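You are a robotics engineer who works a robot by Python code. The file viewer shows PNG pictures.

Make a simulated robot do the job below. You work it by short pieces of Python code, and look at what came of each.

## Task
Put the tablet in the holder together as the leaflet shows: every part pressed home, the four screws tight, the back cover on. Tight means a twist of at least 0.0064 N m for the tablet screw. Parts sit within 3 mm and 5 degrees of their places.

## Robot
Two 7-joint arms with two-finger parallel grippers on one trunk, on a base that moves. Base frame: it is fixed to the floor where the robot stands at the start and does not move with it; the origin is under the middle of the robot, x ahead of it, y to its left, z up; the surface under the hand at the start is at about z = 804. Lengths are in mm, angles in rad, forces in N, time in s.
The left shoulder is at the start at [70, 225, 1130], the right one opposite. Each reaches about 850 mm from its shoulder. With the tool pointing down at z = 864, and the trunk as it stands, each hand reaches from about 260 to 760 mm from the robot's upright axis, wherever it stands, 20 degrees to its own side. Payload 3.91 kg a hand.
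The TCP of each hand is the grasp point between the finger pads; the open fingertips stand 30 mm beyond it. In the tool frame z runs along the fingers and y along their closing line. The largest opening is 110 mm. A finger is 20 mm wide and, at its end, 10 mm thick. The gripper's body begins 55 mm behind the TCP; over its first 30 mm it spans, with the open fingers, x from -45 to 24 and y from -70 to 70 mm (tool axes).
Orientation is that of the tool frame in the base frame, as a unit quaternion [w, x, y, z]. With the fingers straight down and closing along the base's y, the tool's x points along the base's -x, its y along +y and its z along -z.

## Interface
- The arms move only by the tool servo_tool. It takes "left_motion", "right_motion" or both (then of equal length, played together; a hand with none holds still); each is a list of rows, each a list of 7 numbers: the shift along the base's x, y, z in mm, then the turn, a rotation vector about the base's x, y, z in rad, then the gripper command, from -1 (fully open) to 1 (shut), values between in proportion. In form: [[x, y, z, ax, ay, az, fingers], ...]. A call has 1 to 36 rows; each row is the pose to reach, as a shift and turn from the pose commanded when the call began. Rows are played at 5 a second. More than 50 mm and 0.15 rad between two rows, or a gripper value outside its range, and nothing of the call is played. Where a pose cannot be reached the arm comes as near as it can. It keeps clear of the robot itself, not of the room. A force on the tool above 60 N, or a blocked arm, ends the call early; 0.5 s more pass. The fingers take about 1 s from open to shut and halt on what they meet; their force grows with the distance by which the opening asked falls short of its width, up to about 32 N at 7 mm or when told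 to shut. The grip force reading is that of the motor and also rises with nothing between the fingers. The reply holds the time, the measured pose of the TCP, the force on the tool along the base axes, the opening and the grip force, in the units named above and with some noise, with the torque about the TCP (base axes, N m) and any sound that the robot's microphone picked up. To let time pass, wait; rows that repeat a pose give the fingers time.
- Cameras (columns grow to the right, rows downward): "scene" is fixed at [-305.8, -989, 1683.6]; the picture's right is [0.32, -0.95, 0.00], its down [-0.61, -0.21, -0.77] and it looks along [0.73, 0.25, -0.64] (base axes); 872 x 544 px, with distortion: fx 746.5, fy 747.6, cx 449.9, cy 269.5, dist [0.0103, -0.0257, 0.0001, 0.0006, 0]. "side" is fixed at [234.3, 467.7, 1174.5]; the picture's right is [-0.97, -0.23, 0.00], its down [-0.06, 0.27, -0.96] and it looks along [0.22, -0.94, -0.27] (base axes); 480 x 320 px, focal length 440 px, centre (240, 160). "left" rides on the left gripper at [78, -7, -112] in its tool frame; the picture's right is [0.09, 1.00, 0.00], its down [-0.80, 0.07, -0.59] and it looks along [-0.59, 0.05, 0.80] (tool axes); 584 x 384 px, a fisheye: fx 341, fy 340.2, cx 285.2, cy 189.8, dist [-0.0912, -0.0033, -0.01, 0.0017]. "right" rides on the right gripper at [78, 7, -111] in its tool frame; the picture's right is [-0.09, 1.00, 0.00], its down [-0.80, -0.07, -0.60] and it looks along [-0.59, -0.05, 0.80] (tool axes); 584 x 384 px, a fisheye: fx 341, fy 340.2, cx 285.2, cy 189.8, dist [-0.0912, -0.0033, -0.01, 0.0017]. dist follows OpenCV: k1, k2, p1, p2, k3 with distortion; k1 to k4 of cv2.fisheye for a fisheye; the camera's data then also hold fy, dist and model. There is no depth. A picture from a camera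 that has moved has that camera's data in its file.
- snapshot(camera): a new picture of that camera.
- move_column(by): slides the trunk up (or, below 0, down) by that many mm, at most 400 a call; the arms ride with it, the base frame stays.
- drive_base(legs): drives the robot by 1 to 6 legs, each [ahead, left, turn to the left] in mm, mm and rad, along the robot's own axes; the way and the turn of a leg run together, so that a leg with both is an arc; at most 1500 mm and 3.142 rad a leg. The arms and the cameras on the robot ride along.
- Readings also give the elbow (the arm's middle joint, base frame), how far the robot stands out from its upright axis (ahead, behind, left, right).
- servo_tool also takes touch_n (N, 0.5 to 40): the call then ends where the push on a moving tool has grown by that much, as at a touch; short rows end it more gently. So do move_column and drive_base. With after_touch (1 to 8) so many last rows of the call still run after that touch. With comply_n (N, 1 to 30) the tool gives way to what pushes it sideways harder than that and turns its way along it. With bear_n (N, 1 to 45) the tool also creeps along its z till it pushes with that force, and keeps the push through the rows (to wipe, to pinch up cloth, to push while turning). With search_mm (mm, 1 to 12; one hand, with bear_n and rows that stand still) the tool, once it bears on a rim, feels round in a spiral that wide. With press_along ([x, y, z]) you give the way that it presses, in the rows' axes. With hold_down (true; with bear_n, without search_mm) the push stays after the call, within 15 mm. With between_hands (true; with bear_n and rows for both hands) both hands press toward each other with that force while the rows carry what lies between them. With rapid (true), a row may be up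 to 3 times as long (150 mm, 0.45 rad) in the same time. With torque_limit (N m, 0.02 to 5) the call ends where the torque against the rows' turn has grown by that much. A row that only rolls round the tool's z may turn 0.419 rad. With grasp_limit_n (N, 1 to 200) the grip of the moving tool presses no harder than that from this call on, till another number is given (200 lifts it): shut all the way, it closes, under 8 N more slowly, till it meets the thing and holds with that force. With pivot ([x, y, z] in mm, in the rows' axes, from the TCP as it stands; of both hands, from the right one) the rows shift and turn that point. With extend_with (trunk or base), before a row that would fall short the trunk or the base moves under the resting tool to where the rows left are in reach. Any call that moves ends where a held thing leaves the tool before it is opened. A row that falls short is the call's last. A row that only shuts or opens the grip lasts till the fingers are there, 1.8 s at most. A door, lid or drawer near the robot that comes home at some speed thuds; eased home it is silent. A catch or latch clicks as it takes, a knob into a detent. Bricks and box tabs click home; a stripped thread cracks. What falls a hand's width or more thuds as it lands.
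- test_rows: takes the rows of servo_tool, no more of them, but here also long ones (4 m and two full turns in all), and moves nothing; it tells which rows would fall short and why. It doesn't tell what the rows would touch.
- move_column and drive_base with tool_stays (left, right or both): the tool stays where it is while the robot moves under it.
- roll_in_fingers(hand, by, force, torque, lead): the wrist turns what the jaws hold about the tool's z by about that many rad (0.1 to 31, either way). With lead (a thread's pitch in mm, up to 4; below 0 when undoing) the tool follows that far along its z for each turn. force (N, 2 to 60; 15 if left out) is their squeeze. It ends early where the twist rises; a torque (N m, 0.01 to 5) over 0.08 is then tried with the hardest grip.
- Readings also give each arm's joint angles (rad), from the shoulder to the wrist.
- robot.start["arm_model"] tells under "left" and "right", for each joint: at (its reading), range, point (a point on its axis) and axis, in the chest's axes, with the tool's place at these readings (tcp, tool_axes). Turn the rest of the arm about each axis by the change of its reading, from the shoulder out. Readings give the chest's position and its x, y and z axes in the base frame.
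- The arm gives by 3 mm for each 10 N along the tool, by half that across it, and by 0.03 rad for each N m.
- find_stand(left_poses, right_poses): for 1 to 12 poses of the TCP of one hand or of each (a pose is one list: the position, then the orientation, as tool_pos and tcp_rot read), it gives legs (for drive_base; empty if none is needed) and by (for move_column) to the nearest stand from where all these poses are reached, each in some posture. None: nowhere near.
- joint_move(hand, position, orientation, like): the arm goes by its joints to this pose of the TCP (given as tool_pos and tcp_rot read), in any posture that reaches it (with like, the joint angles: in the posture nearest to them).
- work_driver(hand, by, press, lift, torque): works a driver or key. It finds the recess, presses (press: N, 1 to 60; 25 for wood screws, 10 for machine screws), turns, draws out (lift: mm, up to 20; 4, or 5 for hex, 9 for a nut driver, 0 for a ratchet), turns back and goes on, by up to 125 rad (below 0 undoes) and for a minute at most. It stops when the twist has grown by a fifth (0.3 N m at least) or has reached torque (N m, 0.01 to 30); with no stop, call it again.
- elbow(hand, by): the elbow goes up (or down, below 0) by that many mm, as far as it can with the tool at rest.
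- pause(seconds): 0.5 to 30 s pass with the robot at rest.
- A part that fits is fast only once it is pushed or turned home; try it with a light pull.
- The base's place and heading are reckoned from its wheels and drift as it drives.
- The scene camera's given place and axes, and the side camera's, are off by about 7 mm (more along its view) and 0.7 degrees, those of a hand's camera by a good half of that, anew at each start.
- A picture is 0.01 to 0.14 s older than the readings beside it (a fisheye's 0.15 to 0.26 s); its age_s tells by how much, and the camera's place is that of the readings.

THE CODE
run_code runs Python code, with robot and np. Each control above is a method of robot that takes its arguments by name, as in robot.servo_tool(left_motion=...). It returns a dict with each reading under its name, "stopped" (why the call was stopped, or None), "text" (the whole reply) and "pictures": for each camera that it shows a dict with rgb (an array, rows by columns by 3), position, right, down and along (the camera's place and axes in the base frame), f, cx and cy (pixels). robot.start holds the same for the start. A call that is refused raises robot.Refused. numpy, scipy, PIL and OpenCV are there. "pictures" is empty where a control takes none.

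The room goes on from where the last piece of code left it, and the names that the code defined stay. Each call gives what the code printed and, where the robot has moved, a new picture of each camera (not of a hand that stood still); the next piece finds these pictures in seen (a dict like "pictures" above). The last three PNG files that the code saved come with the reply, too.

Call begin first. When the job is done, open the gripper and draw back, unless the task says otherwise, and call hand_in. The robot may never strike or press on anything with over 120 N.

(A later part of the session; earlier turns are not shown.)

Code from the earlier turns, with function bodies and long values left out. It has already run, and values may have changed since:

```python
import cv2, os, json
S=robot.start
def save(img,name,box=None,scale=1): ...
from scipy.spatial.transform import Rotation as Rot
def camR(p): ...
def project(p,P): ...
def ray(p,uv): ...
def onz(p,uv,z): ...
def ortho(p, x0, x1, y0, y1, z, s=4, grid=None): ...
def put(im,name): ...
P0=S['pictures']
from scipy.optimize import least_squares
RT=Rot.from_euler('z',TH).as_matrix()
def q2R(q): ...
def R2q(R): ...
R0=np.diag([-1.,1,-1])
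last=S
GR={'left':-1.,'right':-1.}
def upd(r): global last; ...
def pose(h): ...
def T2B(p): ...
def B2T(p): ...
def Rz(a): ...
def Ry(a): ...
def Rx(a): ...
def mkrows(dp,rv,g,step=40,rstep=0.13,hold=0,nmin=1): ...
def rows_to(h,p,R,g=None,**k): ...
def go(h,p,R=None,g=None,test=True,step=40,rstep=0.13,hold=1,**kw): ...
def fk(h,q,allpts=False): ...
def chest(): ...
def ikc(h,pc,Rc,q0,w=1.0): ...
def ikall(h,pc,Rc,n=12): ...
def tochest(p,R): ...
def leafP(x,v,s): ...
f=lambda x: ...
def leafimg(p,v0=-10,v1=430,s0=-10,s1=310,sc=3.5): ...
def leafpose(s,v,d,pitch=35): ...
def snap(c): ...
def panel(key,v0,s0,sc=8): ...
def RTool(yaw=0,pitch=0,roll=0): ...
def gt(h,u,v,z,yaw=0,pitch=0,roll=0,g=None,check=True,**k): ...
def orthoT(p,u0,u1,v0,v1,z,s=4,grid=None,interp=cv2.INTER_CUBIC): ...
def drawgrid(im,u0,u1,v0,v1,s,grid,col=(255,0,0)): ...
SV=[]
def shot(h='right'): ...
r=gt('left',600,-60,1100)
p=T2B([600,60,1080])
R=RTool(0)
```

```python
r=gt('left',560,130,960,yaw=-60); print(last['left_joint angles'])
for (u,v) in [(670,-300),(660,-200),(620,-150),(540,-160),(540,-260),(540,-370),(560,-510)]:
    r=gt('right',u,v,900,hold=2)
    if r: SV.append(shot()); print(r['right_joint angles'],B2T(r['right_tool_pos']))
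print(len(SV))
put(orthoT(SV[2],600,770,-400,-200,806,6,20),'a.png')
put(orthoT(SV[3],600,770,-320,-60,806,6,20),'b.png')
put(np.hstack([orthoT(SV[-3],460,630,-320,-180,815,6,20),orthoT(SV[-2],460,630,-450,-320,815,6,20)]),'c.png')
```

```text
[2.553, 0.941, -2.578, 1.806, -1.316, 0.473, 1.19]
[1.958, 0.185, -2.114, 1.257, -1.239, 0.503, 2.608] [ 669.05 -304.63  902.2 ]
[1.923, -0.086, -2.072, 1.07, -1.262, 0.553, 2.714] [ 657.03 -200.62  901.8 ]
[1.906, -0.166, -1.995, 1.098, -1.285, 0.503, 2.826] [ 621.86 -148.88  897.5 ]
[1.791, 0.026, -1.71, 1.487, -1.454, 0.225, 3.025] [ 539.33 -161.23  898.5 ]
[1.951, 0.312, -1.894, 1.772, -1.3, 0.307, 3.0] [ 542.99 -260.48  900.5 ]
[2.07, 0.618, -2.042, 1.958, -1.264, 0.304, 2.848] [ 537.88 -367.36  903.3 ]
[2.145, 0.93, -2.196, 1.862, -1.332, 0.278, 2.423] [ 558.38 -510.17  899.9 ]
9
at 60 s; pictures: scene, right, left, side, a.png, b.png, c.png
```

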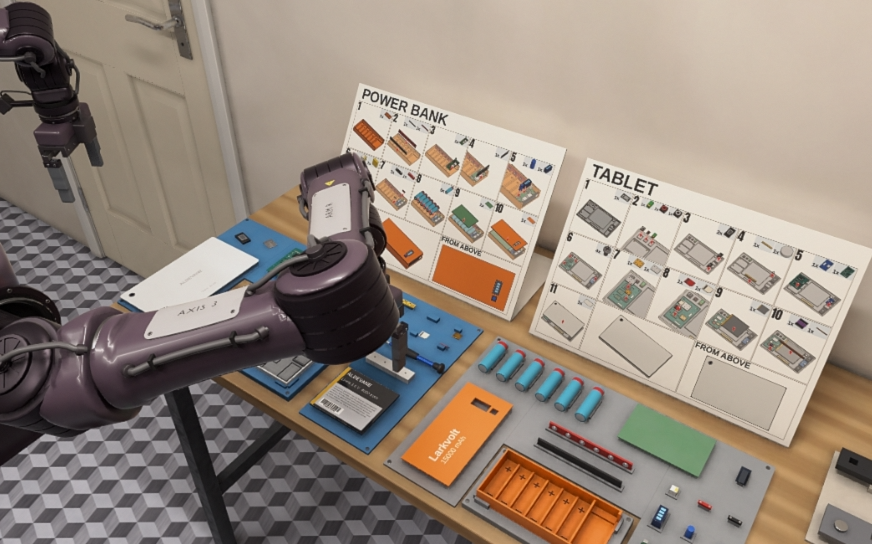

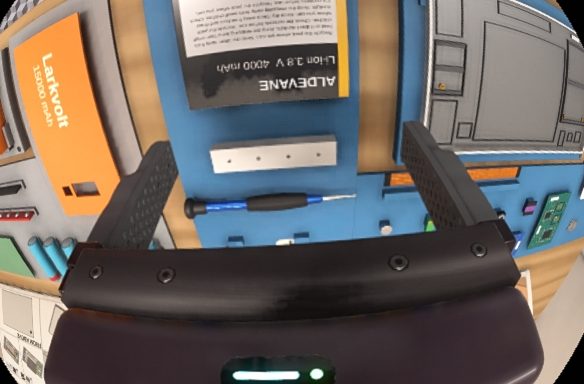

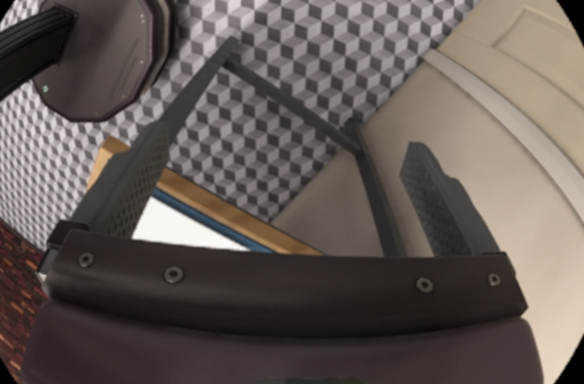

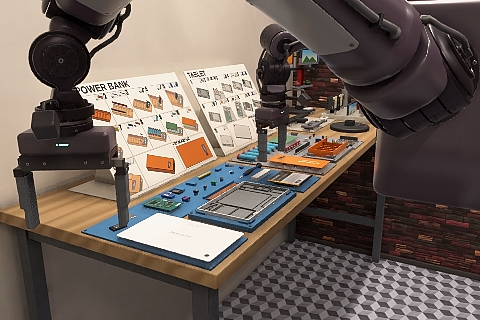

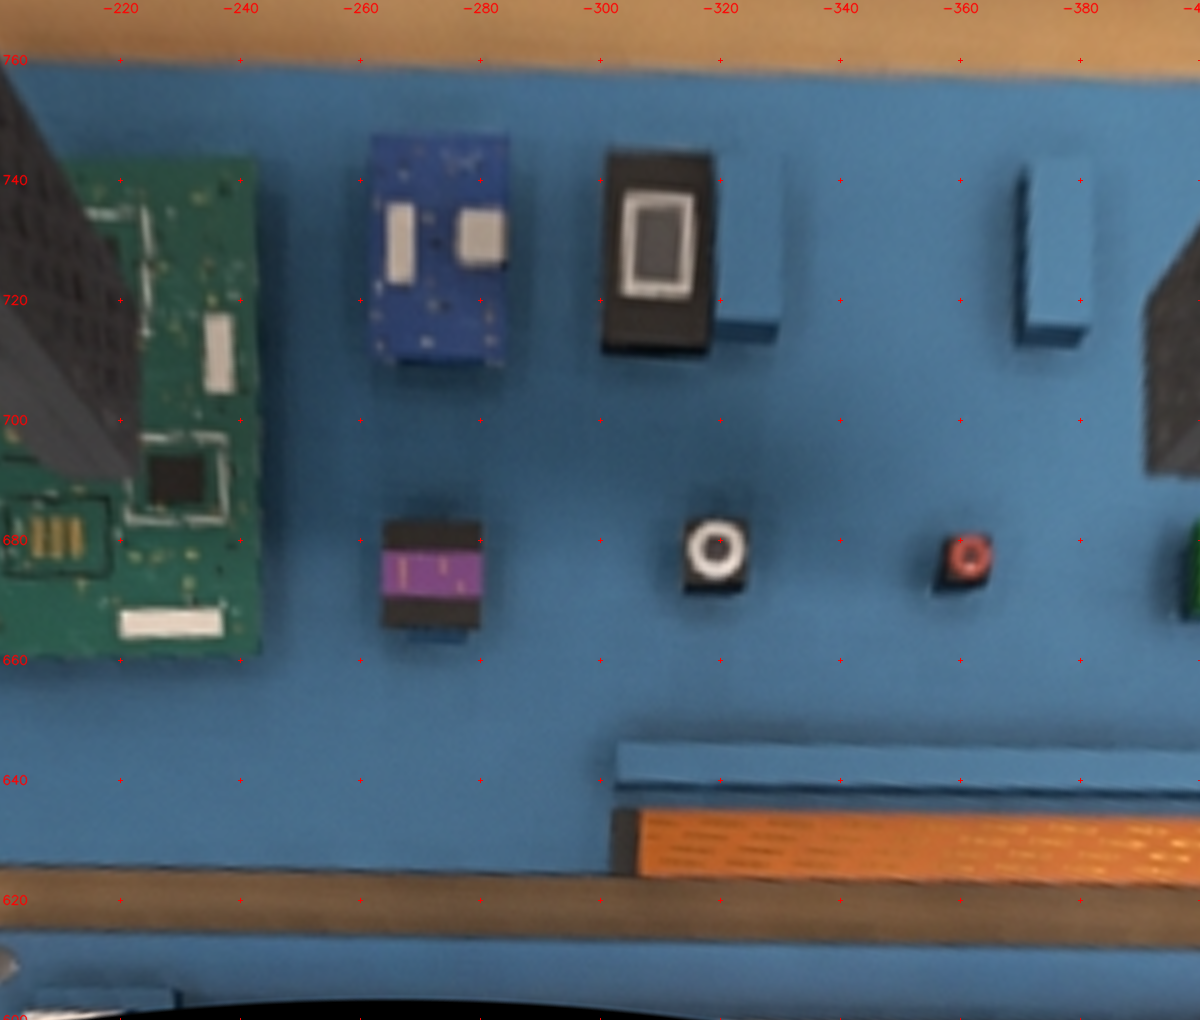

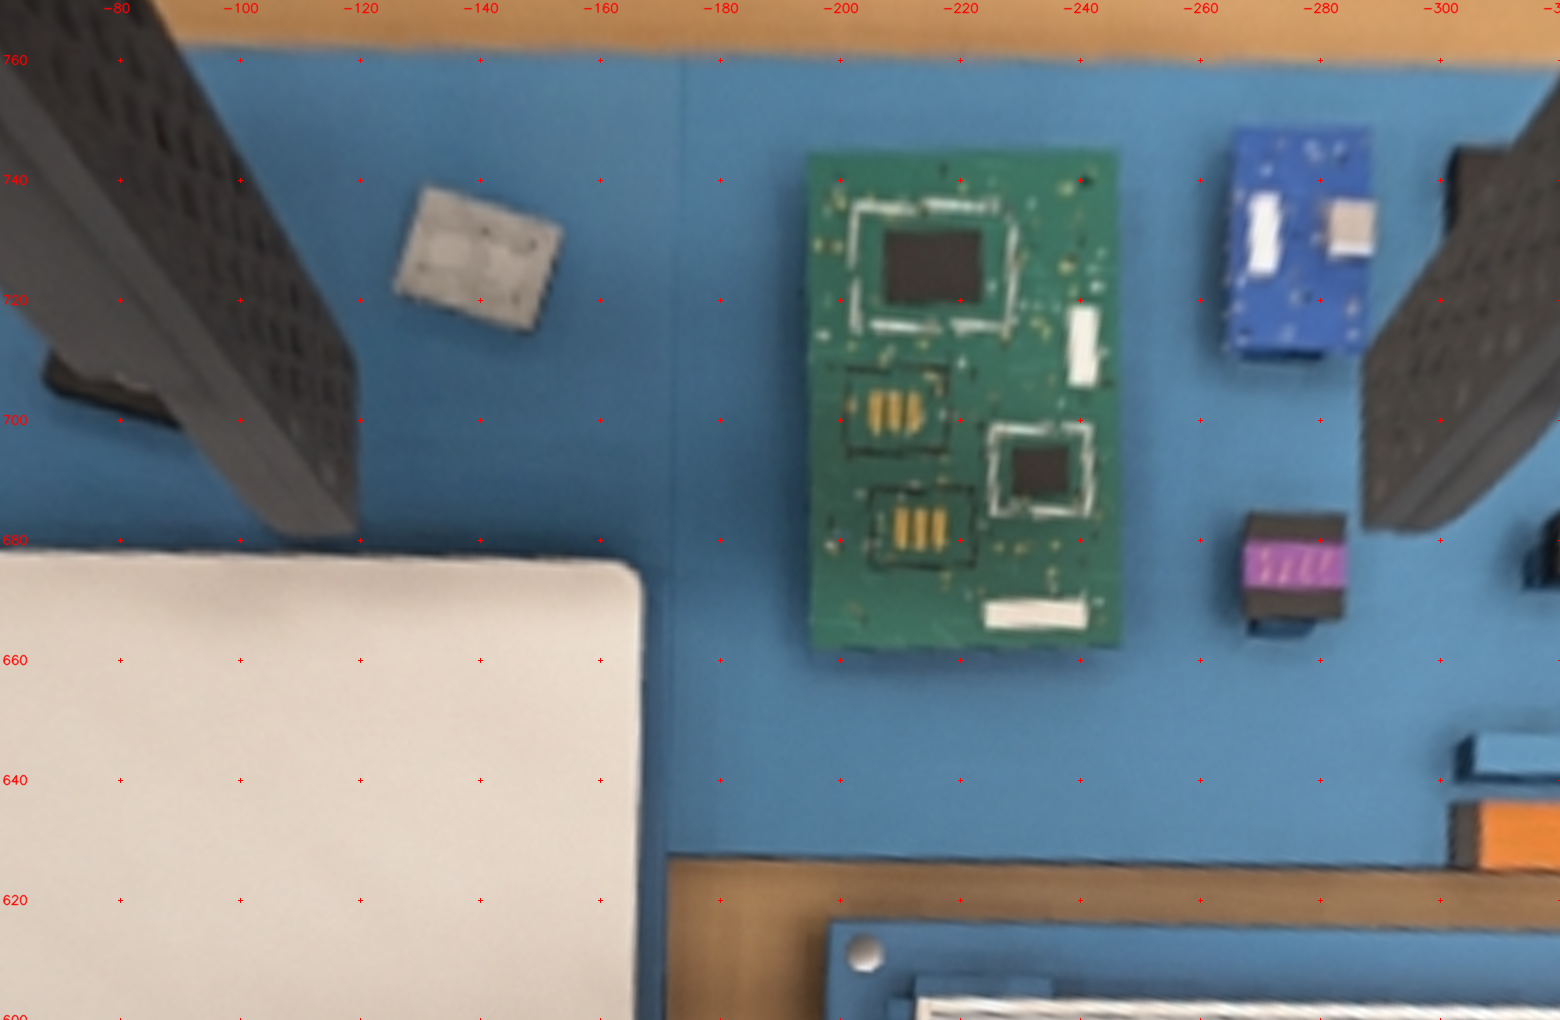

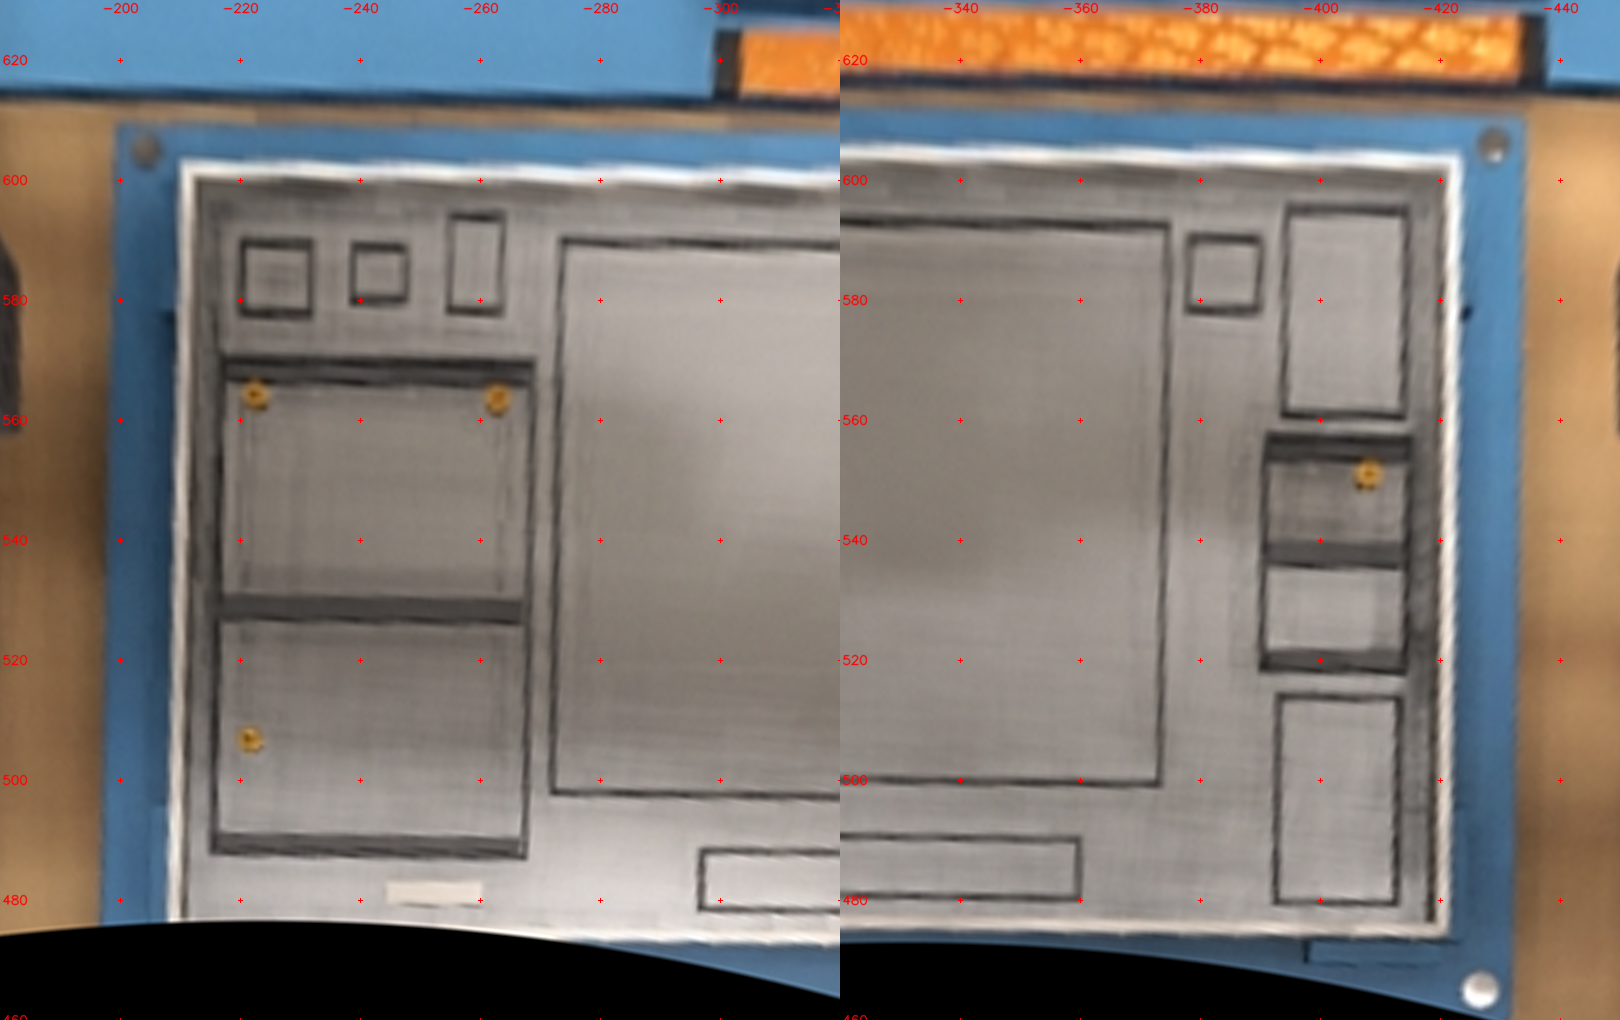

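```python
CAMT={'right':(np.array([78,7,-111.]),),'left':(np.array([78,-7,-112.]),)}
def rv(R): return np.degrees(Rot.from_matrix(R).as_rotvec())
r=gt('right',540,-320,880,hold=0)
print(r['t'],B2T(r['right_tool_pos']),rv(RT.T@q2R(r['right_tcp_rot'])@R0))
ims=[]
for i in range(8):
    p=snap('right'); ims.append(p)
    r=upd(robot.pause(seconds=0.5))
    Rt=q2R(r['right_tcp_rot'])
    g=cv2.cvtColor(p['rgb'],cv2.COLOR_RGB2GRAY).astype(np.float32)[10:120,180:400]
    if i==0: g0=g
    print(r['t'],B2T(r['right_tool_pos']),rv(RT.T@Rt@R0),B2T(p['position']),Rt.T@(p['position']-r['right_tool_pos']),np.array(cv2.phaseCorrelate(g0,g)[0]),r['right_contact_force'],r['right_moment'])
print(r['text'])
print(r['right_tool_pos'],r['right_tcp_rot'],p['position'],p['right'])
```

```text
61.6 [ 538.48 -318.97  881.8 ] [-0.13  0.1  -0.1 ]
62.1 [ 537.57 -317.45  880.4 ] [-0.13  0.1  -0.1 ] [ 460.18 -311.32  992.9 ] [  77.6     5.74 -112.38] [0.5 0. ] [-0.3, 0.3, 0.5] [0.01, 0.0, 0.01]
62.6 [ 537.6  -317.54  880.4 ] [-0.13  0.1  -0.1 ] [ 460.37 -310.86  993.  ] [  77.44    6.3  -112.48] [ 1.25 -0.06] [-0.2, 0.7, 0.1] [0.0, -0.02, -0.02]
63.1 [ 537.6  -317.54  880.4 ] [-0.13  0.1  -0.1 ] [ 460.37 -310.86  993.  ] [  77.44    6.3  -112.48] [ 1.15 -0.07] [0.3, 1.1, 0.5] [0.01, 0.01, -0.01]
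63.6 [ 537.6  -317.54  880.4 ] [-0.13  0.1  -0.1 ] [ 460.37 -310.86  993.  ] [  77.44    6.3  -112.48] [ 1.14 -0.08] [0.3, 0.2, 0.3] [0.02, -0.02, 0.0]
64.2 [ 537.6  -317.54  880.4 ] [-0.13  0.1  -0.1 ] [ 460.37 -310.86  993.  ] [  77.44    6.3  -112.48] [ 1.14 -0.07] [0.1, -0.5, -0.2] [0.02, -0.01, -0.01]
64.7 [ 537.6  -317.54  880.4 ] [-0.13  0.1  -0.1 ] [ 460.37 -310.86  993.  ] [  77.44    6.3  -112.48] [ 1.14 -0.09] [0.2, -0.3, 0.8] [-0.04, 0.02, -0.02]
65.2 [ 537.6  -317.54  880.4 ] [-0.13  0.1  -0.1 ] [ 460.37 -310.86  993.  ] [  77.44    6.3  -112.48] [ 1.14 -0.07] [0.4, -0.1, 0.1] [-0.05, -0.02, 0.01]
65.7 [ 537.6  -317.54  880.4 ] [-0.13  0.1  -0.1 ] [ 460.37 -310.86  993.  ] [  77.44    6.3  -112.48] [ 1.1  -0.05] [1.4, -0.2, 0.1] [0.01, 0.0, 0.01]
t: 65.7
left_tool_pos: [578.5, -10.8, 959.4]
left_tcp_rot: [-0.001, 0.603, 0.798, -0.004]
left_contact_force: [-0.2, 1.2, -0.2]
left_mean force: [0.1, 0.32, 0.2]
left_moment: [-0.03, 0.02, 0.02]
left_grip_width: 110.3
left_grip_force: 0.0
left_joint angles: [2.543, 0.948, -2.562, 1.803, -1.326, 0.466, 1.185]
left_elbow: [337.8, 156.4, 1267.8]
right_tool_pos: [441.0, -442.0, 880.4]
right_tcp_rot: [-0.001, 0.127, 0.992, -0.001]
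right_contact_force: [1.4, -0.2, 0.1]
right_mean force: [0.08, -0.1, 0.09]
right_moment: [0.01, 0.0, 0.01]
right_grip_width: 110.4
right_grip_force: 0.0
right_joint angles: [1.988, 0.468, -2.011, 1.887, -1.227, 0.276, 2.944]
right_elbow: [259.1, -656.5, 1230.5]
trunk travel left (down, up): [-622.0, 318.0]
robot x, y, heading: [38.0, -242.1, -0.266]
stands out: [528.0, 265.0, 544.0, 415.0]
chest position: [41.5, -238.8, 1128.1]
chest axes: [[0.9651, -0.2619, -0.004], [0.2619, 0.9651, -0.0011], [0.0042, 0.0, 1.0]]
[441.0, -442.0, 880.4] [-0.001, 0.127, 0.992, -0.001] [ 367.9 -416.2  993. ] [ 0.33  0.94 -0.  ]
at 66 s; pictures: scene, right, side
```

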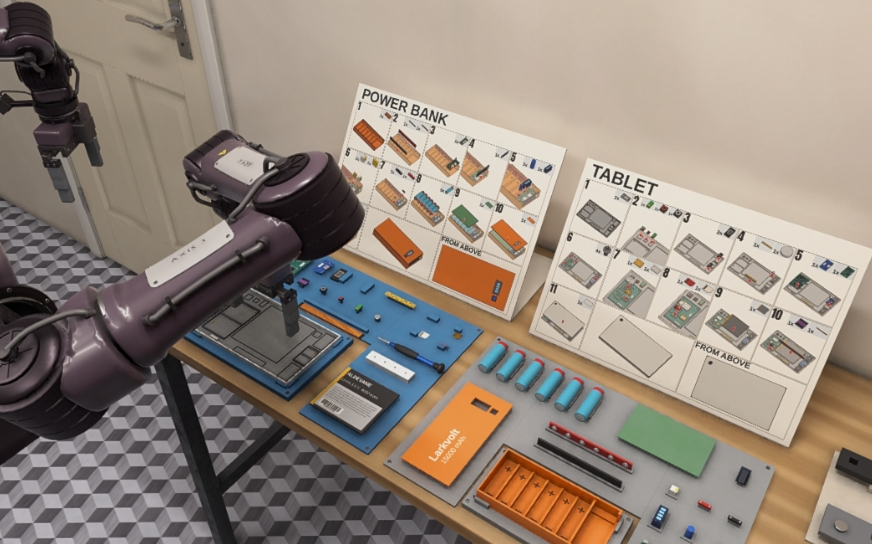

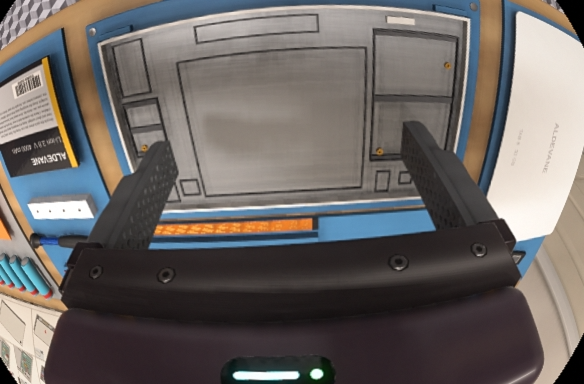

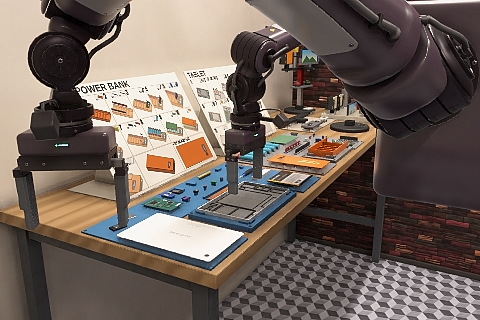

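```python
def look(h='right',wait=0.7,n=1):
    r=upd(robot.pause(seconds=wait))
    p=dict(snap(h))
    if n>1:
        acc=p['rgb'].astype(np.float32)
        for i in range(n-1): acc+=snap(h)['rgb']
        p['rgb']=np.round(acc/n).astype(np.uint8)
    p['tcp']=np.array(r[h+'_tool_pos']); p['Rt']=q2R(r[h+'_tcp_rot']); p['hand']=h; p['gw']=r[h+'_grip_width']; p['j']=r[h+'_joint angles']
    p['chest']=(np.array(r['chest position']),np.array(r['chest axes']))
    return p
CV=[]
plan=[(560,-320,880,0,0),(580,-250,870,0,0),(580,-390,870,0,0),(540,-320,930,0,0),(560,-320,900,20,0),
 (560,-320,900,-30,0),(540,-320,900,-60,0),(540,-330,890,-90,0),(540,-260,870,-90,0),(540,-400,870,-90,0),(540,-320,950,-90,0),
 (520,-330,900,-135,0),(520,-320,890,-180,0),(500,-260,870,-180,0),(500,-390,870,-180,0)]
for u,v,z,yw,pt in plan:
    r=gt('right',u,v,z,yw,pt)
    if r:
        p=look(); CV.append(p)
        print((u,v,z,yw),B2T(p['tcp']),p['Rt'].T@(p['position']-p['tcp']),rv(camR(p)@p['Rt']),p['j'])
```

```text
(560, -320, 880, 0) [ 560.7  -322.62  879.3 ] [  77.92    7.84 -111.66] [ 27.72  29.95 -91.42] [1.974, 0.452, -2.023, 1.805, -1.222, 0.283, 2.88]
(580, -250, 870, 0) [ 585.17 -248.64  868.8 ] [  80.26    6.94 -112.73] [ 27.53  30.23 -91.48] [1.909, 0.204, -1.997, 1.567, -1.22, 0.333, 2.911]
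(580, -390, 870, 0) [ 578.77 -391.7   868.  ] [  77.44    8.5  -111.62] [ 27.64  30.21 -91.63] [1.995, 0.597, -2.117, 1.785, -1.203, 0.272, 2.704]
(540, -320, 930, 0) [ 538.02 -319.19  932.8 ] [  79.2     8.15 -110.82] [ 27.65  30.21 -91.46] [2.089, 0.487, -1.958, 1.902, -1.293, 0.38, 2.941]
(560, -320, 900, 20) [ 561.   -319.76  900.  ] [  77.24    8.07 -109.77] [ 27.57  30.21 -91.62] [2.054, 0.429, -2.054, 1.81, -1.206, 0.354, 2.55]
UNREACH 560 -320 900 -30 right hand would fall short: row 5, 6, 7 (row 5: joint 5, 7 at its end (1 is at the shoulder); short by 1.0 mm and 0.07 rad; another posture of the arm reaches the last pose; with extend_with the robot looks for a place from which the rows are in reach)
UNREACH 540 -320 900 -60 right hand would fall short: row 5, 6, 7, 8, 9, 10, 11 (row 5: joint 5, 7 at its end (1 is at the shoulder); short by 2.0 mm and 0.105 rad; another posture of the arm reaches the last pose; with extend_with the robot looks for a place from which the rows are in reach)
UNREACH 540 -330 890 -90 right hand would fall short: row 5, 6, 7, 8, 9, 10, 11, 12, 13, 14, 15 (row 5: joint 5, 7 at its end (1 is at the shoulder); short by 2.0 mm and 0.087 rad; another posture of the arm reaches the last pose; with extend_with the robot looks for a place from which the rows are in reach)
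UNREACH 540 -260 870 -90 right hand would fall short: row 5, 6, 7, 8, 9, 10, 11, 12, 13, 14, 15 (row 5: joint 5, 7 at its end (1 is at the shoulder); short by 4.0 mm and 0.122 rad; another posture of the arm reaches the last pose; with extend_with the robot looks for a place from which the rows are in reach)
UNREACH 540 -400 870 -90 right hand would fall short: row 5, 6, 7, 8, 9, 10, 11, 12, 13, 14, 15 (row 5: joint 5, 7 at its end (1 is at the shoulder); short by 2.0 mm and 0.052 rad; another posture of the arm reaches the last pose; with extend_with the robot looks for a place from which the rows are in reach)
UNREACH 540 -320 950 -90 right hand would fall short: row 5, 6, 7, 8, 9, 10, 11, 12, 13, 14, 15 (row 5: joint 5, 7 at its end (1 is at the shoulder); short by 3.0 mm and 0.105 rad; another posture of the arm reaches the last pose; with extend_with the robot looks for a place from which the rows are in reach)
UNREACH 520 -330 900 -135 right hand would fall short: row 5, 6, 7, 8, 9, 10, 11, 12, 13, 14, 15, 16, 17, 18, 19, 20, 21 (row 5: joint 5, 7 at its end (1 is at the shoulder); short by 3.0 mm and 0.105 rad; another posture of the arm reaches the last pose; with extend_with the robot looks for a place from which the rows are i
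(520, -320, 890, -180) [ 520.04 -320.74  886.4 ] [  76.58    5.74 -111.93] [ 27.44  30.16 -91.45] [2.208, 0.394, -2.227, 1.998, -0.997, 0.377, -0.065]
(500, -260, 870, -180) [ 498.36 -257.66  869.9 ] [  79.5     7.72 -112.07] [ 27.54  30.22 -91.61] [2.121, 0.246, -2.131, 1.965, -0.99, 0.337, 0.084]
(500, -390, 870, -180) [ 502.78 -391.    871.5 ] [  77.71    7.45 -110.06] [ 27.42  29.98 -91.53] [2.138, 0.688, -2.217, 2.112, -1.122, 0.236, -0.237]
at 85 s; pictures: scene, right, side
```

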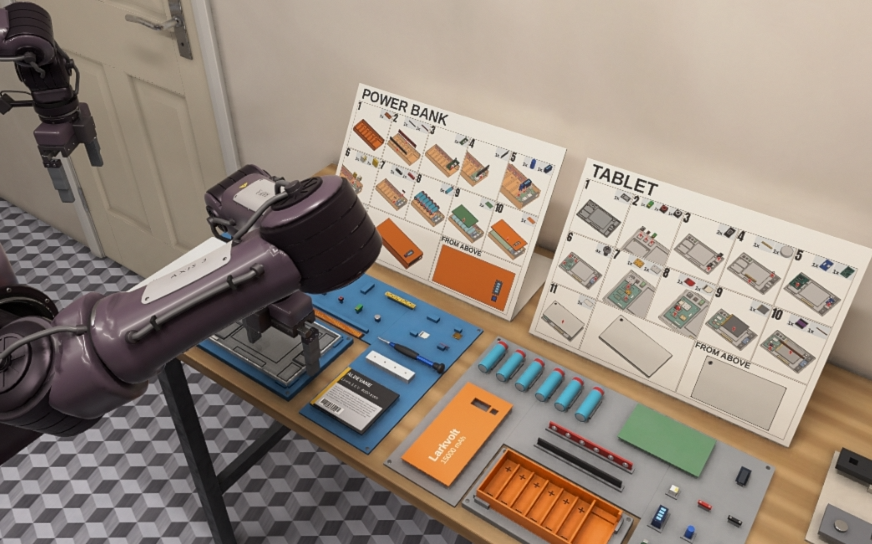

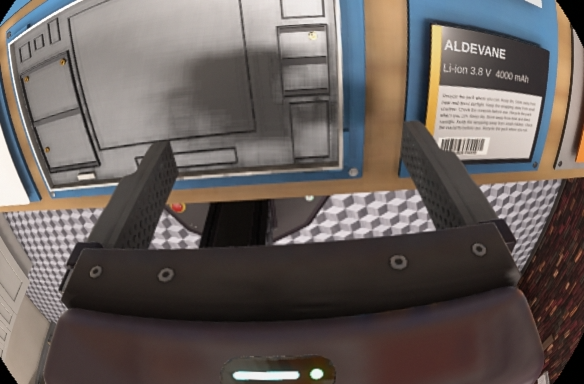

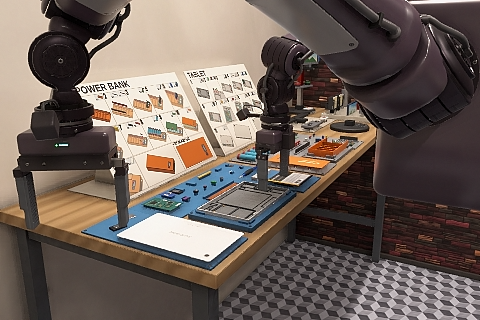

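```python
CMD={h:pose(h) for h in ['left','right']}
LOG=[]
def yawof(R):
    M=RT.T@R@R0; y=np.degrees(np.arctan2(M[1,0],M[0,0]))
    return y if y>-25 else y+360
def rows_to(h,p,R,g=None,**k):
    p0,Rc=CMD[h]
    if g is None: g=GR[h]
    if R is None: R=Rc
    return mkrows(np.asarray(p,float)-p0,Rot.from_matrix(R@Rc.T).as_rotvec(),g,**k)
def servo(h,rows,**kw):
    r=upd(robot.servo_tool(**{h+'_motion':[[float(x) for x in w] for w in rows]},**kw))
    e=np.array(rows[-1],float); GR[h]=float(e[6])
    CMD[h]=(CMD[h][0]+e[:3],Rot.from_rotvec(e[3:6]).as_matrix()@CMD[h][1])
    if r['stopped']: print('STOP',r['stopped'])
    LOG.append((h,r['t'],r['stopped']))
    return r
def go(h,p,R=None,g=None,step=40,rstep=0.13,hold=0,nmin=1,**kw):
    return servo(h,rows_to(h,p,R,g,step=step,rstep=rstep,hold=hold,nmin=nmin),**kw)
_look=look
def look(h='right',wait=0.7,n=1):
    p=_look(h,wait,n); p['cmd']=(CMD[h][0].copy(),CMD[h][1].copy()); return p
CV.append(look())
plan=[(520,-320,900,225,0),(540,-320,900,270,0),(540,-260,870,270,0),(540,-400,870,270,0),(520,-320,940,200,0),(520,-330,900,135,0),(540,-320,900,90,0),(540,-250,870,90,0),(540,-380,870,90,0),(540,-320,950,90,0),(550,-320,900,45,0),(560,-320,880,0,0),(580,-250,870,0,0),(580,-390,870,0,0),(560,-320,900,0,-15),(560,-320,900,0,12)]
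for u,v,z,yw,pt in plan:
    r=gt('right',u,v,z,yw,pt)
    if r:
        p=look(); CV.append(p)
        print((u,v,z,yw),B2T(p['tcp']-p['cmd'][0]),B2T(p['position']-p['cmd'][0]-p['cmd'][1]@[78,7,-111]),rv(p['Rt']@p['cmd'][1].T),p['j'])
```

```text
(520, -320, 900, 225) [-1.51  2.06 -0.4 ] [-1.96  1.98  0.4 ] [-0.33 -0.09  0.24] [2.171, 0.44, -2.136, 1.998, -1.094, 0.367, -0.876]
(540, -320, 900, 270) [-0.41 -0.85  0.1 ] [-0.39 -1.32  1.8 ] [ 0.32 -0.04  0.12] [2.243, 0.375, -2.26, 1.936, -0.967, 0.436, -1.676]
(540, -260, 870, 270) [ 1.9  -1.07 -0.2 ] [3.08 1.13 0.8 ] [ 0.32 -0.04  0.12] [2.122, 0.202, -2.201, 1.819, -0.948, 0.401, -1.583]
(540, -400, 870, 270) [-1.11  0.37  1.9 ] [-2.53  0.24  2.9 ] [ 0.23 -0.11  0.12] [2.117, 0.663, -2.215, 1.976, -1.136, 0.276, -1.918]
(520, -320, 940, 200) [-2.67  0.94 -0.7 ] [-1.32  1.27  0.7 ] [-0.22 -0.13  0.34] [2.187, 0.49, -2.016, 1.99, -1.229, 0.428, -0.483]
(520, -330, 900, 135) [-0.42 -0.57 -0.3 ] [-0.98 -0.24  0.7 ] [-0.31 -0.09  0.06] [2.073, 0.524, -2.019, 1.993, -1.23, 0.311, 0.625]
(540, -320, 900, 90) [-1.55 -1.25 -1.  ] [ 0.61 -0.41  0.4 ] [-0.19  0.43  0.12] [2.044, 0.469, -2.016, 1.89, -1.236, 0.33, 1.37]
(540, -250, 870, 90) [ 1.37 -2.22 -2.3 ] [ 2.12 -1.54 -2.5 ] [-0.19  0.43  0.12] [1.932, 0.255, -1.979, 1.751, -1.206, 0.288, 1.463]
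(540, -380, 870, 90) [ 1.66 -1.98 -0.5 ] [ 3.26 -0.57 -0.3 ] [-0.19  0.43  0.12] [2.026, 0.623, -2.115, 1.932, -1.199, 0.248, 1.241]
(540, -320, 950, 90) [ 0.18 -1.52 -0.1 ] [1.94 0.03 0.8 ] [-0.35  0.45 -0.05] [2.187, 0.461, -2.021, 1.892, -1.257, 0.469, 1.367]
(550, -320, 900, 45) [-0.49 -0.45 -0.2 ] [0.07 0.38 0.5 ] [-0.12  0.44 -0.01] [2.016, 0.464, -1.988, 1.845, -1.269, 0.326, 2.119]
(560, -320, 880, 0) [-1.42 -0.38  0.3 ] [-0.58 -0.58  0.7 ] [-0.07  0.36  0.36] [1.957, 0.452, -1.993, 1.796, -1.253, 0.283, 2.868]
(580, -250, 870, 0) [-1.6  -1.63  1.8 ] [-1.43 -0.04  0.8 ] [ 0.04  0.34 -0.1 ] [1.899, 0.227, -1.967, 1.593, -1.243, 0.314, 2.916]
(580, -390, 870, 0) [ 0.18 -2.37 -0.2 ] [ 1.82 -2.05 -0.8 ] [ 0.04  0.34 -0.1 ] [1.962, 0.607, -2.07, 1.768, -1.246, 0.262, 2.684]
(560, -320, 900, 0) [-1.62  0.39  1.1 ] [-0.47  0.23  1.99] [ 0.29  0.14 -0.15] [2.014, 0.325, -2.096, 1.574, -1.306, 0.66, 2.721]
(560, -320, 900, 0) [-1.98 -0.22  0.9 ] [-0.67 -0.65  1.24] [ 0.31  0.39 -0.03] [2.082, 0.489, -2.053, 1.983, -1.155, 0.115, 3.012]
at 121 s; pictures: scene, right, side
```

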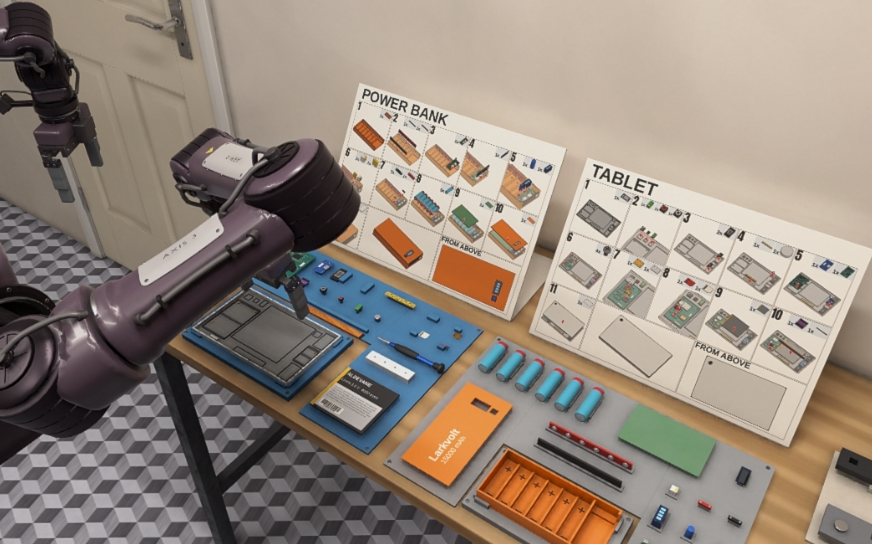

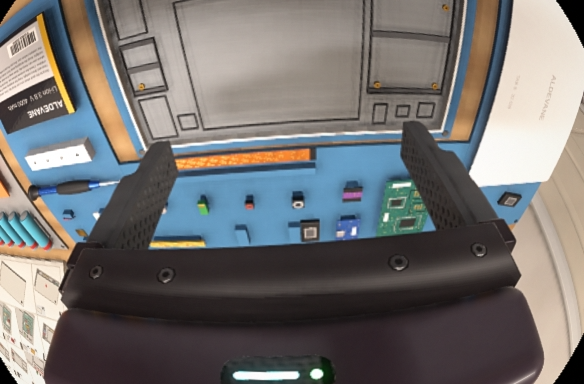

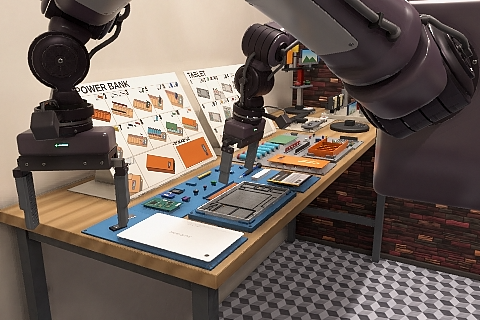

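```python
TH=-0.268; RT=Rz(TH)
def toolcam(h):
    p=P0[h]; Rt=q2R(S[h+'_tcp_rot'])
    return dict(p,position=CAMT[h][0].copy(),right=Rt.T@p['right'],down=Rt.T@p['down'],along=Rt.T@p['along'])
TC={h:toolcam(h) for h in ['left','right']}
def gmask(h,gw,pad=2):
    m=np.ones((384,584),np.uint8)
    for s in [-1,1]:
        for (z0,z1,w0,w1,t0,t1) in [(31,5,11,12,11,14),(5,-60,13,15,20,25)]:
            pts=[[x*(w+pad),s*(gw/2+y),z+pad*(z>30)] for z,w,t in [(z0,w0,t0),(z1,w1,t1)] for x in [-1,1] for y in [-pad,t+pad]]
            uv=project(TC[h],pts); cv2.fillConvexPoly(m,cv2.convexHull(np.round(uv).astype(np.int32)),0)
    poly=[[0,250],[300,238],[584,205],[584,384],[0,384]] if h=='right' else [[0,210],[300,246],[584,245],[584,384],[0,384]]
    cv2.fillPoly(m,[np.array(poly,np.int32)],0)
    Y,X=np.mgrid[:384,:584]; m[np.hypot(X-285,Y-190)>300]=0; m[:2]=0
    return m
p=CV[-1]; m=gmask('right',110)
im=p['rgb'].copy(); im[m==0]=im[m==0]//2+np.array([100,0,0],np.uint8); save(im,'a.png',scale=2)
put(orthoT(CV[3],450,620,-440,-180,815,6,10),'b.png')
```

```text
at 121 s; pictures: a.png, b.png
```

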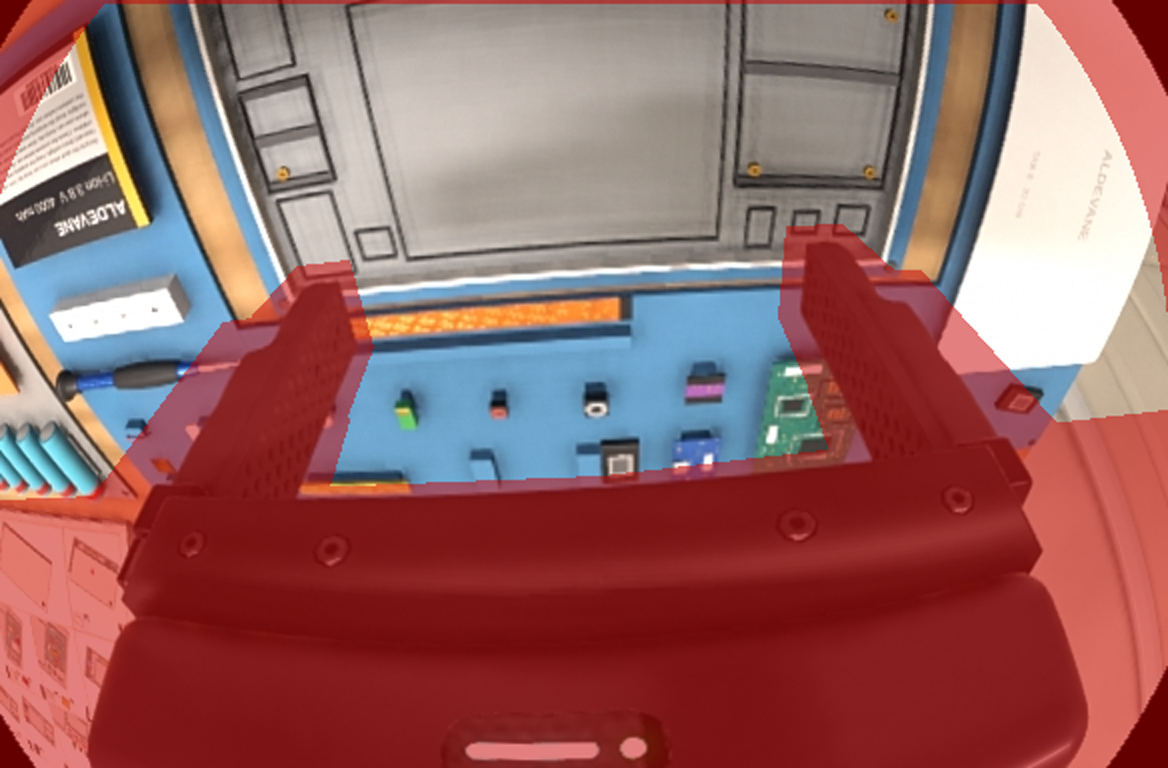

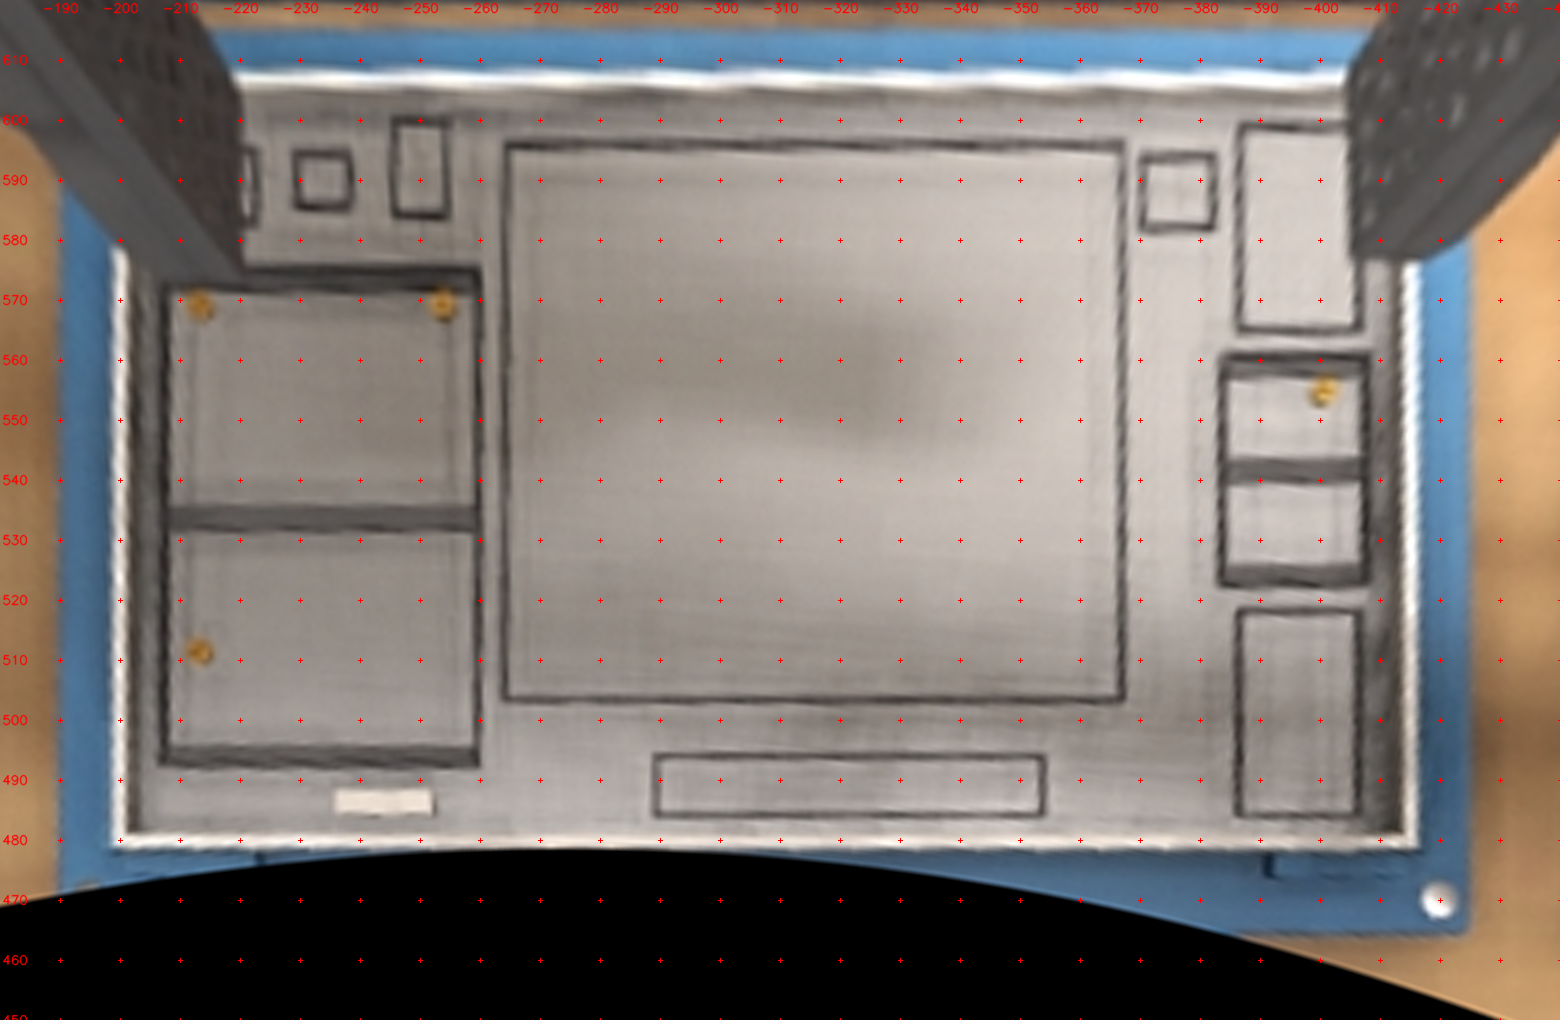

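```python
from scipy import ndimage as ndi, sparse
RECT={'bat':[503.3,595.9,-367,-264.2],'cam1':[582.5,595.3,-222.8,-211],'cam2':[585.2,594.8,-238.4,-229.2],'green':[584,600,-254.6,-245.7],
'motor':[581.7,594.2,-382.5,-370.3],'spkA':[565,599,-406.8,-386.5],'spkB':[484,518.4,-406.5,-386.3],'ant':[484,494.2,-354,-289.2],
'main':[492.3,575.3,-259.8,-207.5],'usb':[522.3,561,-407.7,-383.5]}
ZL=815.
def mklines(RECT,skip=()):
    L=[]  # name, idx, axis, lo, hi
    for n,r in RECT.items():
        if n in skip: continue
        for i in range(4):
            if n in('main','usb') and i<2: continue
            ax=0 if i<2 else 1
            lo,hi=(r[2],r[3]) if ax==0 else (r[0],r[1])
            m=5 if n in('main','usb') else 1.6
            L.append((n,i,ax,lo+m,hi-m))
    return L
def mkcam(p,C,Rc):  # C,Rc (rows right,down,along) in table frame
    Rb=Rc@RT.T
    return dict(p,position=RT@C,right=Rb[0],down=Rb[1],along=Rb[2])
def camT(p): return B2T(p['position']),camR(p)@RT
def gray(p): return np.log(p['rgb'].astype(np.float32).mean(2)+15)
def samp(g,uv,order=3): return ndi.map_coordinates(g,[uv[...,1],uv[...,0]],order=order,mode='nearest',prefilter=False)
def linesamples(L,RECT,seg=5.):
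    out=[]
    for k,(n,i,ax,lo,hi) in enumerate(L):
        ns=max(1,int(round((hi-lo)/seg))); w=(hi-lo)/ns
        for j in range(ns): out.append((k,ax,RECT[n][i],lo+(j+.5)*w,w))
    return np.array(out)
def coarse(p,L,RECT,z,mask,rad=7):
    s=3; u0,u1,v0,v1=465,615,-425,-190
    g=gray(p); us=u1-(np.arange((u1-u0)*s)+.5)/s; vs=v1-(np.arange((v1-v0)*s)+.5)/s
    U,V=np.meshgrid(us,vs,indexing='ij'); uv=project(p,np.stack([U,V,U*0+z],-1)@RT.T).astype(np.float32)
    o=cv2.remap(g,uv[...,0],uv[...,1],cv2.INTER_LINEAR); m=cv2.remap(mask,uv[...,0],uv[...,1],cv2.INTER_NEAREST)
    m=cv2.erode(m,np.ones((9,9),np.uint8))
    d=np.clip(cv2.GaussianBlur(o,(0,0),4)-cv2.GaussianBlur(o,(0,0),1.5),-.15,.15)*m
    t=np.zeros_like(d)
    for n,i,ax,lo,hi in L:
        c=RECT[n][i]; a,b=((c,lo),(c,hi)) if ax==0 else ((lo,c),(hi,c))
        cv2.line(t,(int((v1-a[1])*s),int((u1-a[0])*s)),(int((v1-b[1])*s),int((u1-b[0])*s)),1,2)
    k=rad*s; cc=cv2.matchTemplate(d,t[k:-k,k:-k],cv2.TM_CCORR); i,j=np.unravel_index(cc.argmax(),cc.shape)
    return np.array([-(i-k)/s,-(j-k)/s,0])
def measlines(p,LS,z,mask,rad=1.6,maxd=330):
    g=ndi.spline_filter(gray(p)); t=np.arange(-rad-1.4,rad+1.41,0.1); a=np.linspace(-.4,.4,7)
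    nn=LS[:,2,None,None]+t[None,:,None]+0*a; al=LS[:,3,None,None]+LS[:,4,None,None]*a[None,None,:]+0*t[None,:,None]
    ax=LS[:,1,None,None]; Pt=np.stack([np.where(ax==0,nn,al),np.where(ax==0,al,nn),nn*0+z],-1)
    uv=project(p,Pt@RT.T); ok=samp(mask,uv,0).min((1,2))>0
    ok&=(uv[...,0].min((1,2))>2)&(uv[...,0].max((1,2))<581)&(uv[...,1].min((1,2))>2)
    pr=samp(g,np.clip(uv,0,583)).mean(2); pr=ndi.gaussian_filter1d(pr,2,axis=1)
    k=12; resp=(pr[:,:-2*k]+pr[:,2*k:])/2-pr[:,k:-k]; tt=t[k:-k]
    i=resp.argmax(1); ok&=(i>0)&(i<len(tt)-1); i=np.clip(i,1,len(tt)-2); n=np.arange(len(i))
    y0,y1,y2=resp[n,i-1],resp[n,i],resp[n,i+1]; off=tt[i]+.05*(y0-y2)/np.minimum(y0-2*y1+y2,-1e-9)
    ok&=(y1>0.10)&(np.minimum(pr[n,i],pr[n,i+2*k])-pr[n,i+k]>0.05)
    c=LS[:,2]+off; Pm=np.stack([np.where(LS[:,1]==0,c,LS[:,3]),np.where(LS[:,1]==0,LS[:,3],c),c*0+z],-1)
    d=Pm@RT.T-p['position']; dist=np.linalg.norm(d,axis=1); ok&=dist<maxd
    dc=d@camR(p).T/dist[:,None]
    return LS[ok,0].astype(int),LS[ok,1].astype(int),dc[ok],LS[ok,2]
def hit(C,Rc,dc,z):
    d=dc@Rc; return C+d*((z-C[2])/d[:,2])[:,None]
def fitpose(p,LS,z,mask,sig=(2,0.006),its=(2.0,1.2,0.9),prior=None):
    C0,Rc0=camT(p) if prior is None else prior
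    C,Rc=camT(p); x=np.r_[C-C0,Rot.from_matrix(Rc0.T@Rc).as_rotvec()]
    for rad in its:
        k,ax,dc,c=measlines(p,LS,z,mask,rad); n=np.arange(len(k))
        def f(x):
            H=hit(C0+x[:3],Rc0@Rot.from_rotvec(x[3:]).as_matrix(),dc,z)
            return np.r_[(H[n,ax]-c)/0.15,x[:3]/sig[0],x[3:]/sig[1]]
        o=least_squares(f,x,loss='soft_l1',x_scale=[1,1,1,.005,.005,.005]); x=o.x
        p=mkcam(p,C0+x[:3],Rc0@Rot.from_rotvec(x[3:]).as_matrix())
    p['n']=len(k); p['rms']=float(np.median(np.abs(o.fun[:-6]))*.15*1.48) if len(k) else 9
    return p
L=mklines(RECT); LS=linesamples(L,RECT); M110=gmask('right',110)
CF=[]
for p in CV:
    d=coarse(p,L,RECT,ZL,M110); C,Rc=camT(p)
    q=fitpose(mkcam(p,C-d,Rc),LS,ZL,M110); CF.append(q)
    print(d[:2],q['n'],round(q['rms'],2),camT(q)[0]-C,rv(Rc.T@camT(q)[1]))
```

```text
[0.33 0.33] 142 0.09 [-0.09  0.09 -1.5 ] [ 0.11  0.09 -0.08]
[-0.33 -1.  ] 143 0.13 [-0.1   0.41 -1.28] [-0.05  0.27 -0.09]
[0.   1.33] 122 0.21 [-0.59 -0.67 -0.36] [ 0.19  0.27 -0.17]
[0. 0.] 189 0.15 [-0.57 -0.16 -0.36] [-0.01  0.16 -0.05]
[ 0.   -0.33] 139 0.12 [-0.09  0.28  0.1 ] [ 0.04  0.08 -0.12]
[ 1.   -0.67] 151 0.12 [-1.08  1.52 -1.07] [ 0.22 -0.12 -0.09]
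[ 2. -2.] 115 0.12 [-2.33  1.68 -1.13] [-0.05 -0.1  -0.09]
[2.33 0.33] 144 0.13 [-2.25  1.25 -0.3 ] [ 0.3  -0.04 -0.18]
[2.33 0.33] 144 0.13 [-2.27  1.16 -0.23] [ 0.3  -0.04 -0.17]
[ 2.33 -0.67] 143 0.11 [-2.81  1.55 -0.27] [ 0.21  0.1  -0.17]
[ 1.33 -1.33] 178 0.13 [-2.9   1.45 -2.18] [ 0.26  0.3  -0.24]
[2.67 0.67] 111 0.22 [-4.16 -1.23 -0.95] [-0.03  0.42 -0.05]
[0.33 1.  ] 105 0.14 [-1.76 -0.04 -1.31] [ 0.41  0.44 -0.16]
[ 2.   -0.33] 161 0.1 [-3.31  1.02 -0.35] [ 0.13  0.22 -0.16]
[ 1.33 -1.  ] 146 0.14 [-0.67  1.57 -0.35] [ 0.12 -0.14 -0.14]
[ 1.   -0.67] 158 0.14 [-0.56  1.04 -1.22] [-0.01 -0.05 -0.16]
[ 0.33 -2.33] 93 0.12 [-0.31  2.83 -0.61] [ 0.05  0.01 -0.07]
[0.67 0.  ] 121 0.15 [ 0.11  0.01 -0.76] [-0.07 -0.23 -0.08]
[ 2.   -1.33] 157 0.2 [-0.76  0.53  0.09] [-0.15 -0.2  -0.11]
[0.33 0.  ] 160 0.11 [ 0.08  0.19 -0.2 ] [ 0.03 -0.05 -0.11]
[-0.67 -0.33] 145 0.09 [ 0.01  0.38 -0.8 ] [ 0.06  0.23 -0.05]
[0.33 0.  ] 151 0.14 [-0.86 -0.14 -0.37] [ 0.04  0.16 -0.13]
[0.67 0.  ] 121 0.2 [-1.65  0.68  0.23] [0.22 0.32 0.01]
[0.   0.33] 172 0.11 [-0.2  -0.17 -0.95] [ 0.08  0.03 -0.15]
[ 1.33 -0.33] 135 0.11 [-0.83  0.64 -1.27] [ 0.1   0.07 -0.14]
at 121 s; pictures: none, as the robot has not moved
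```

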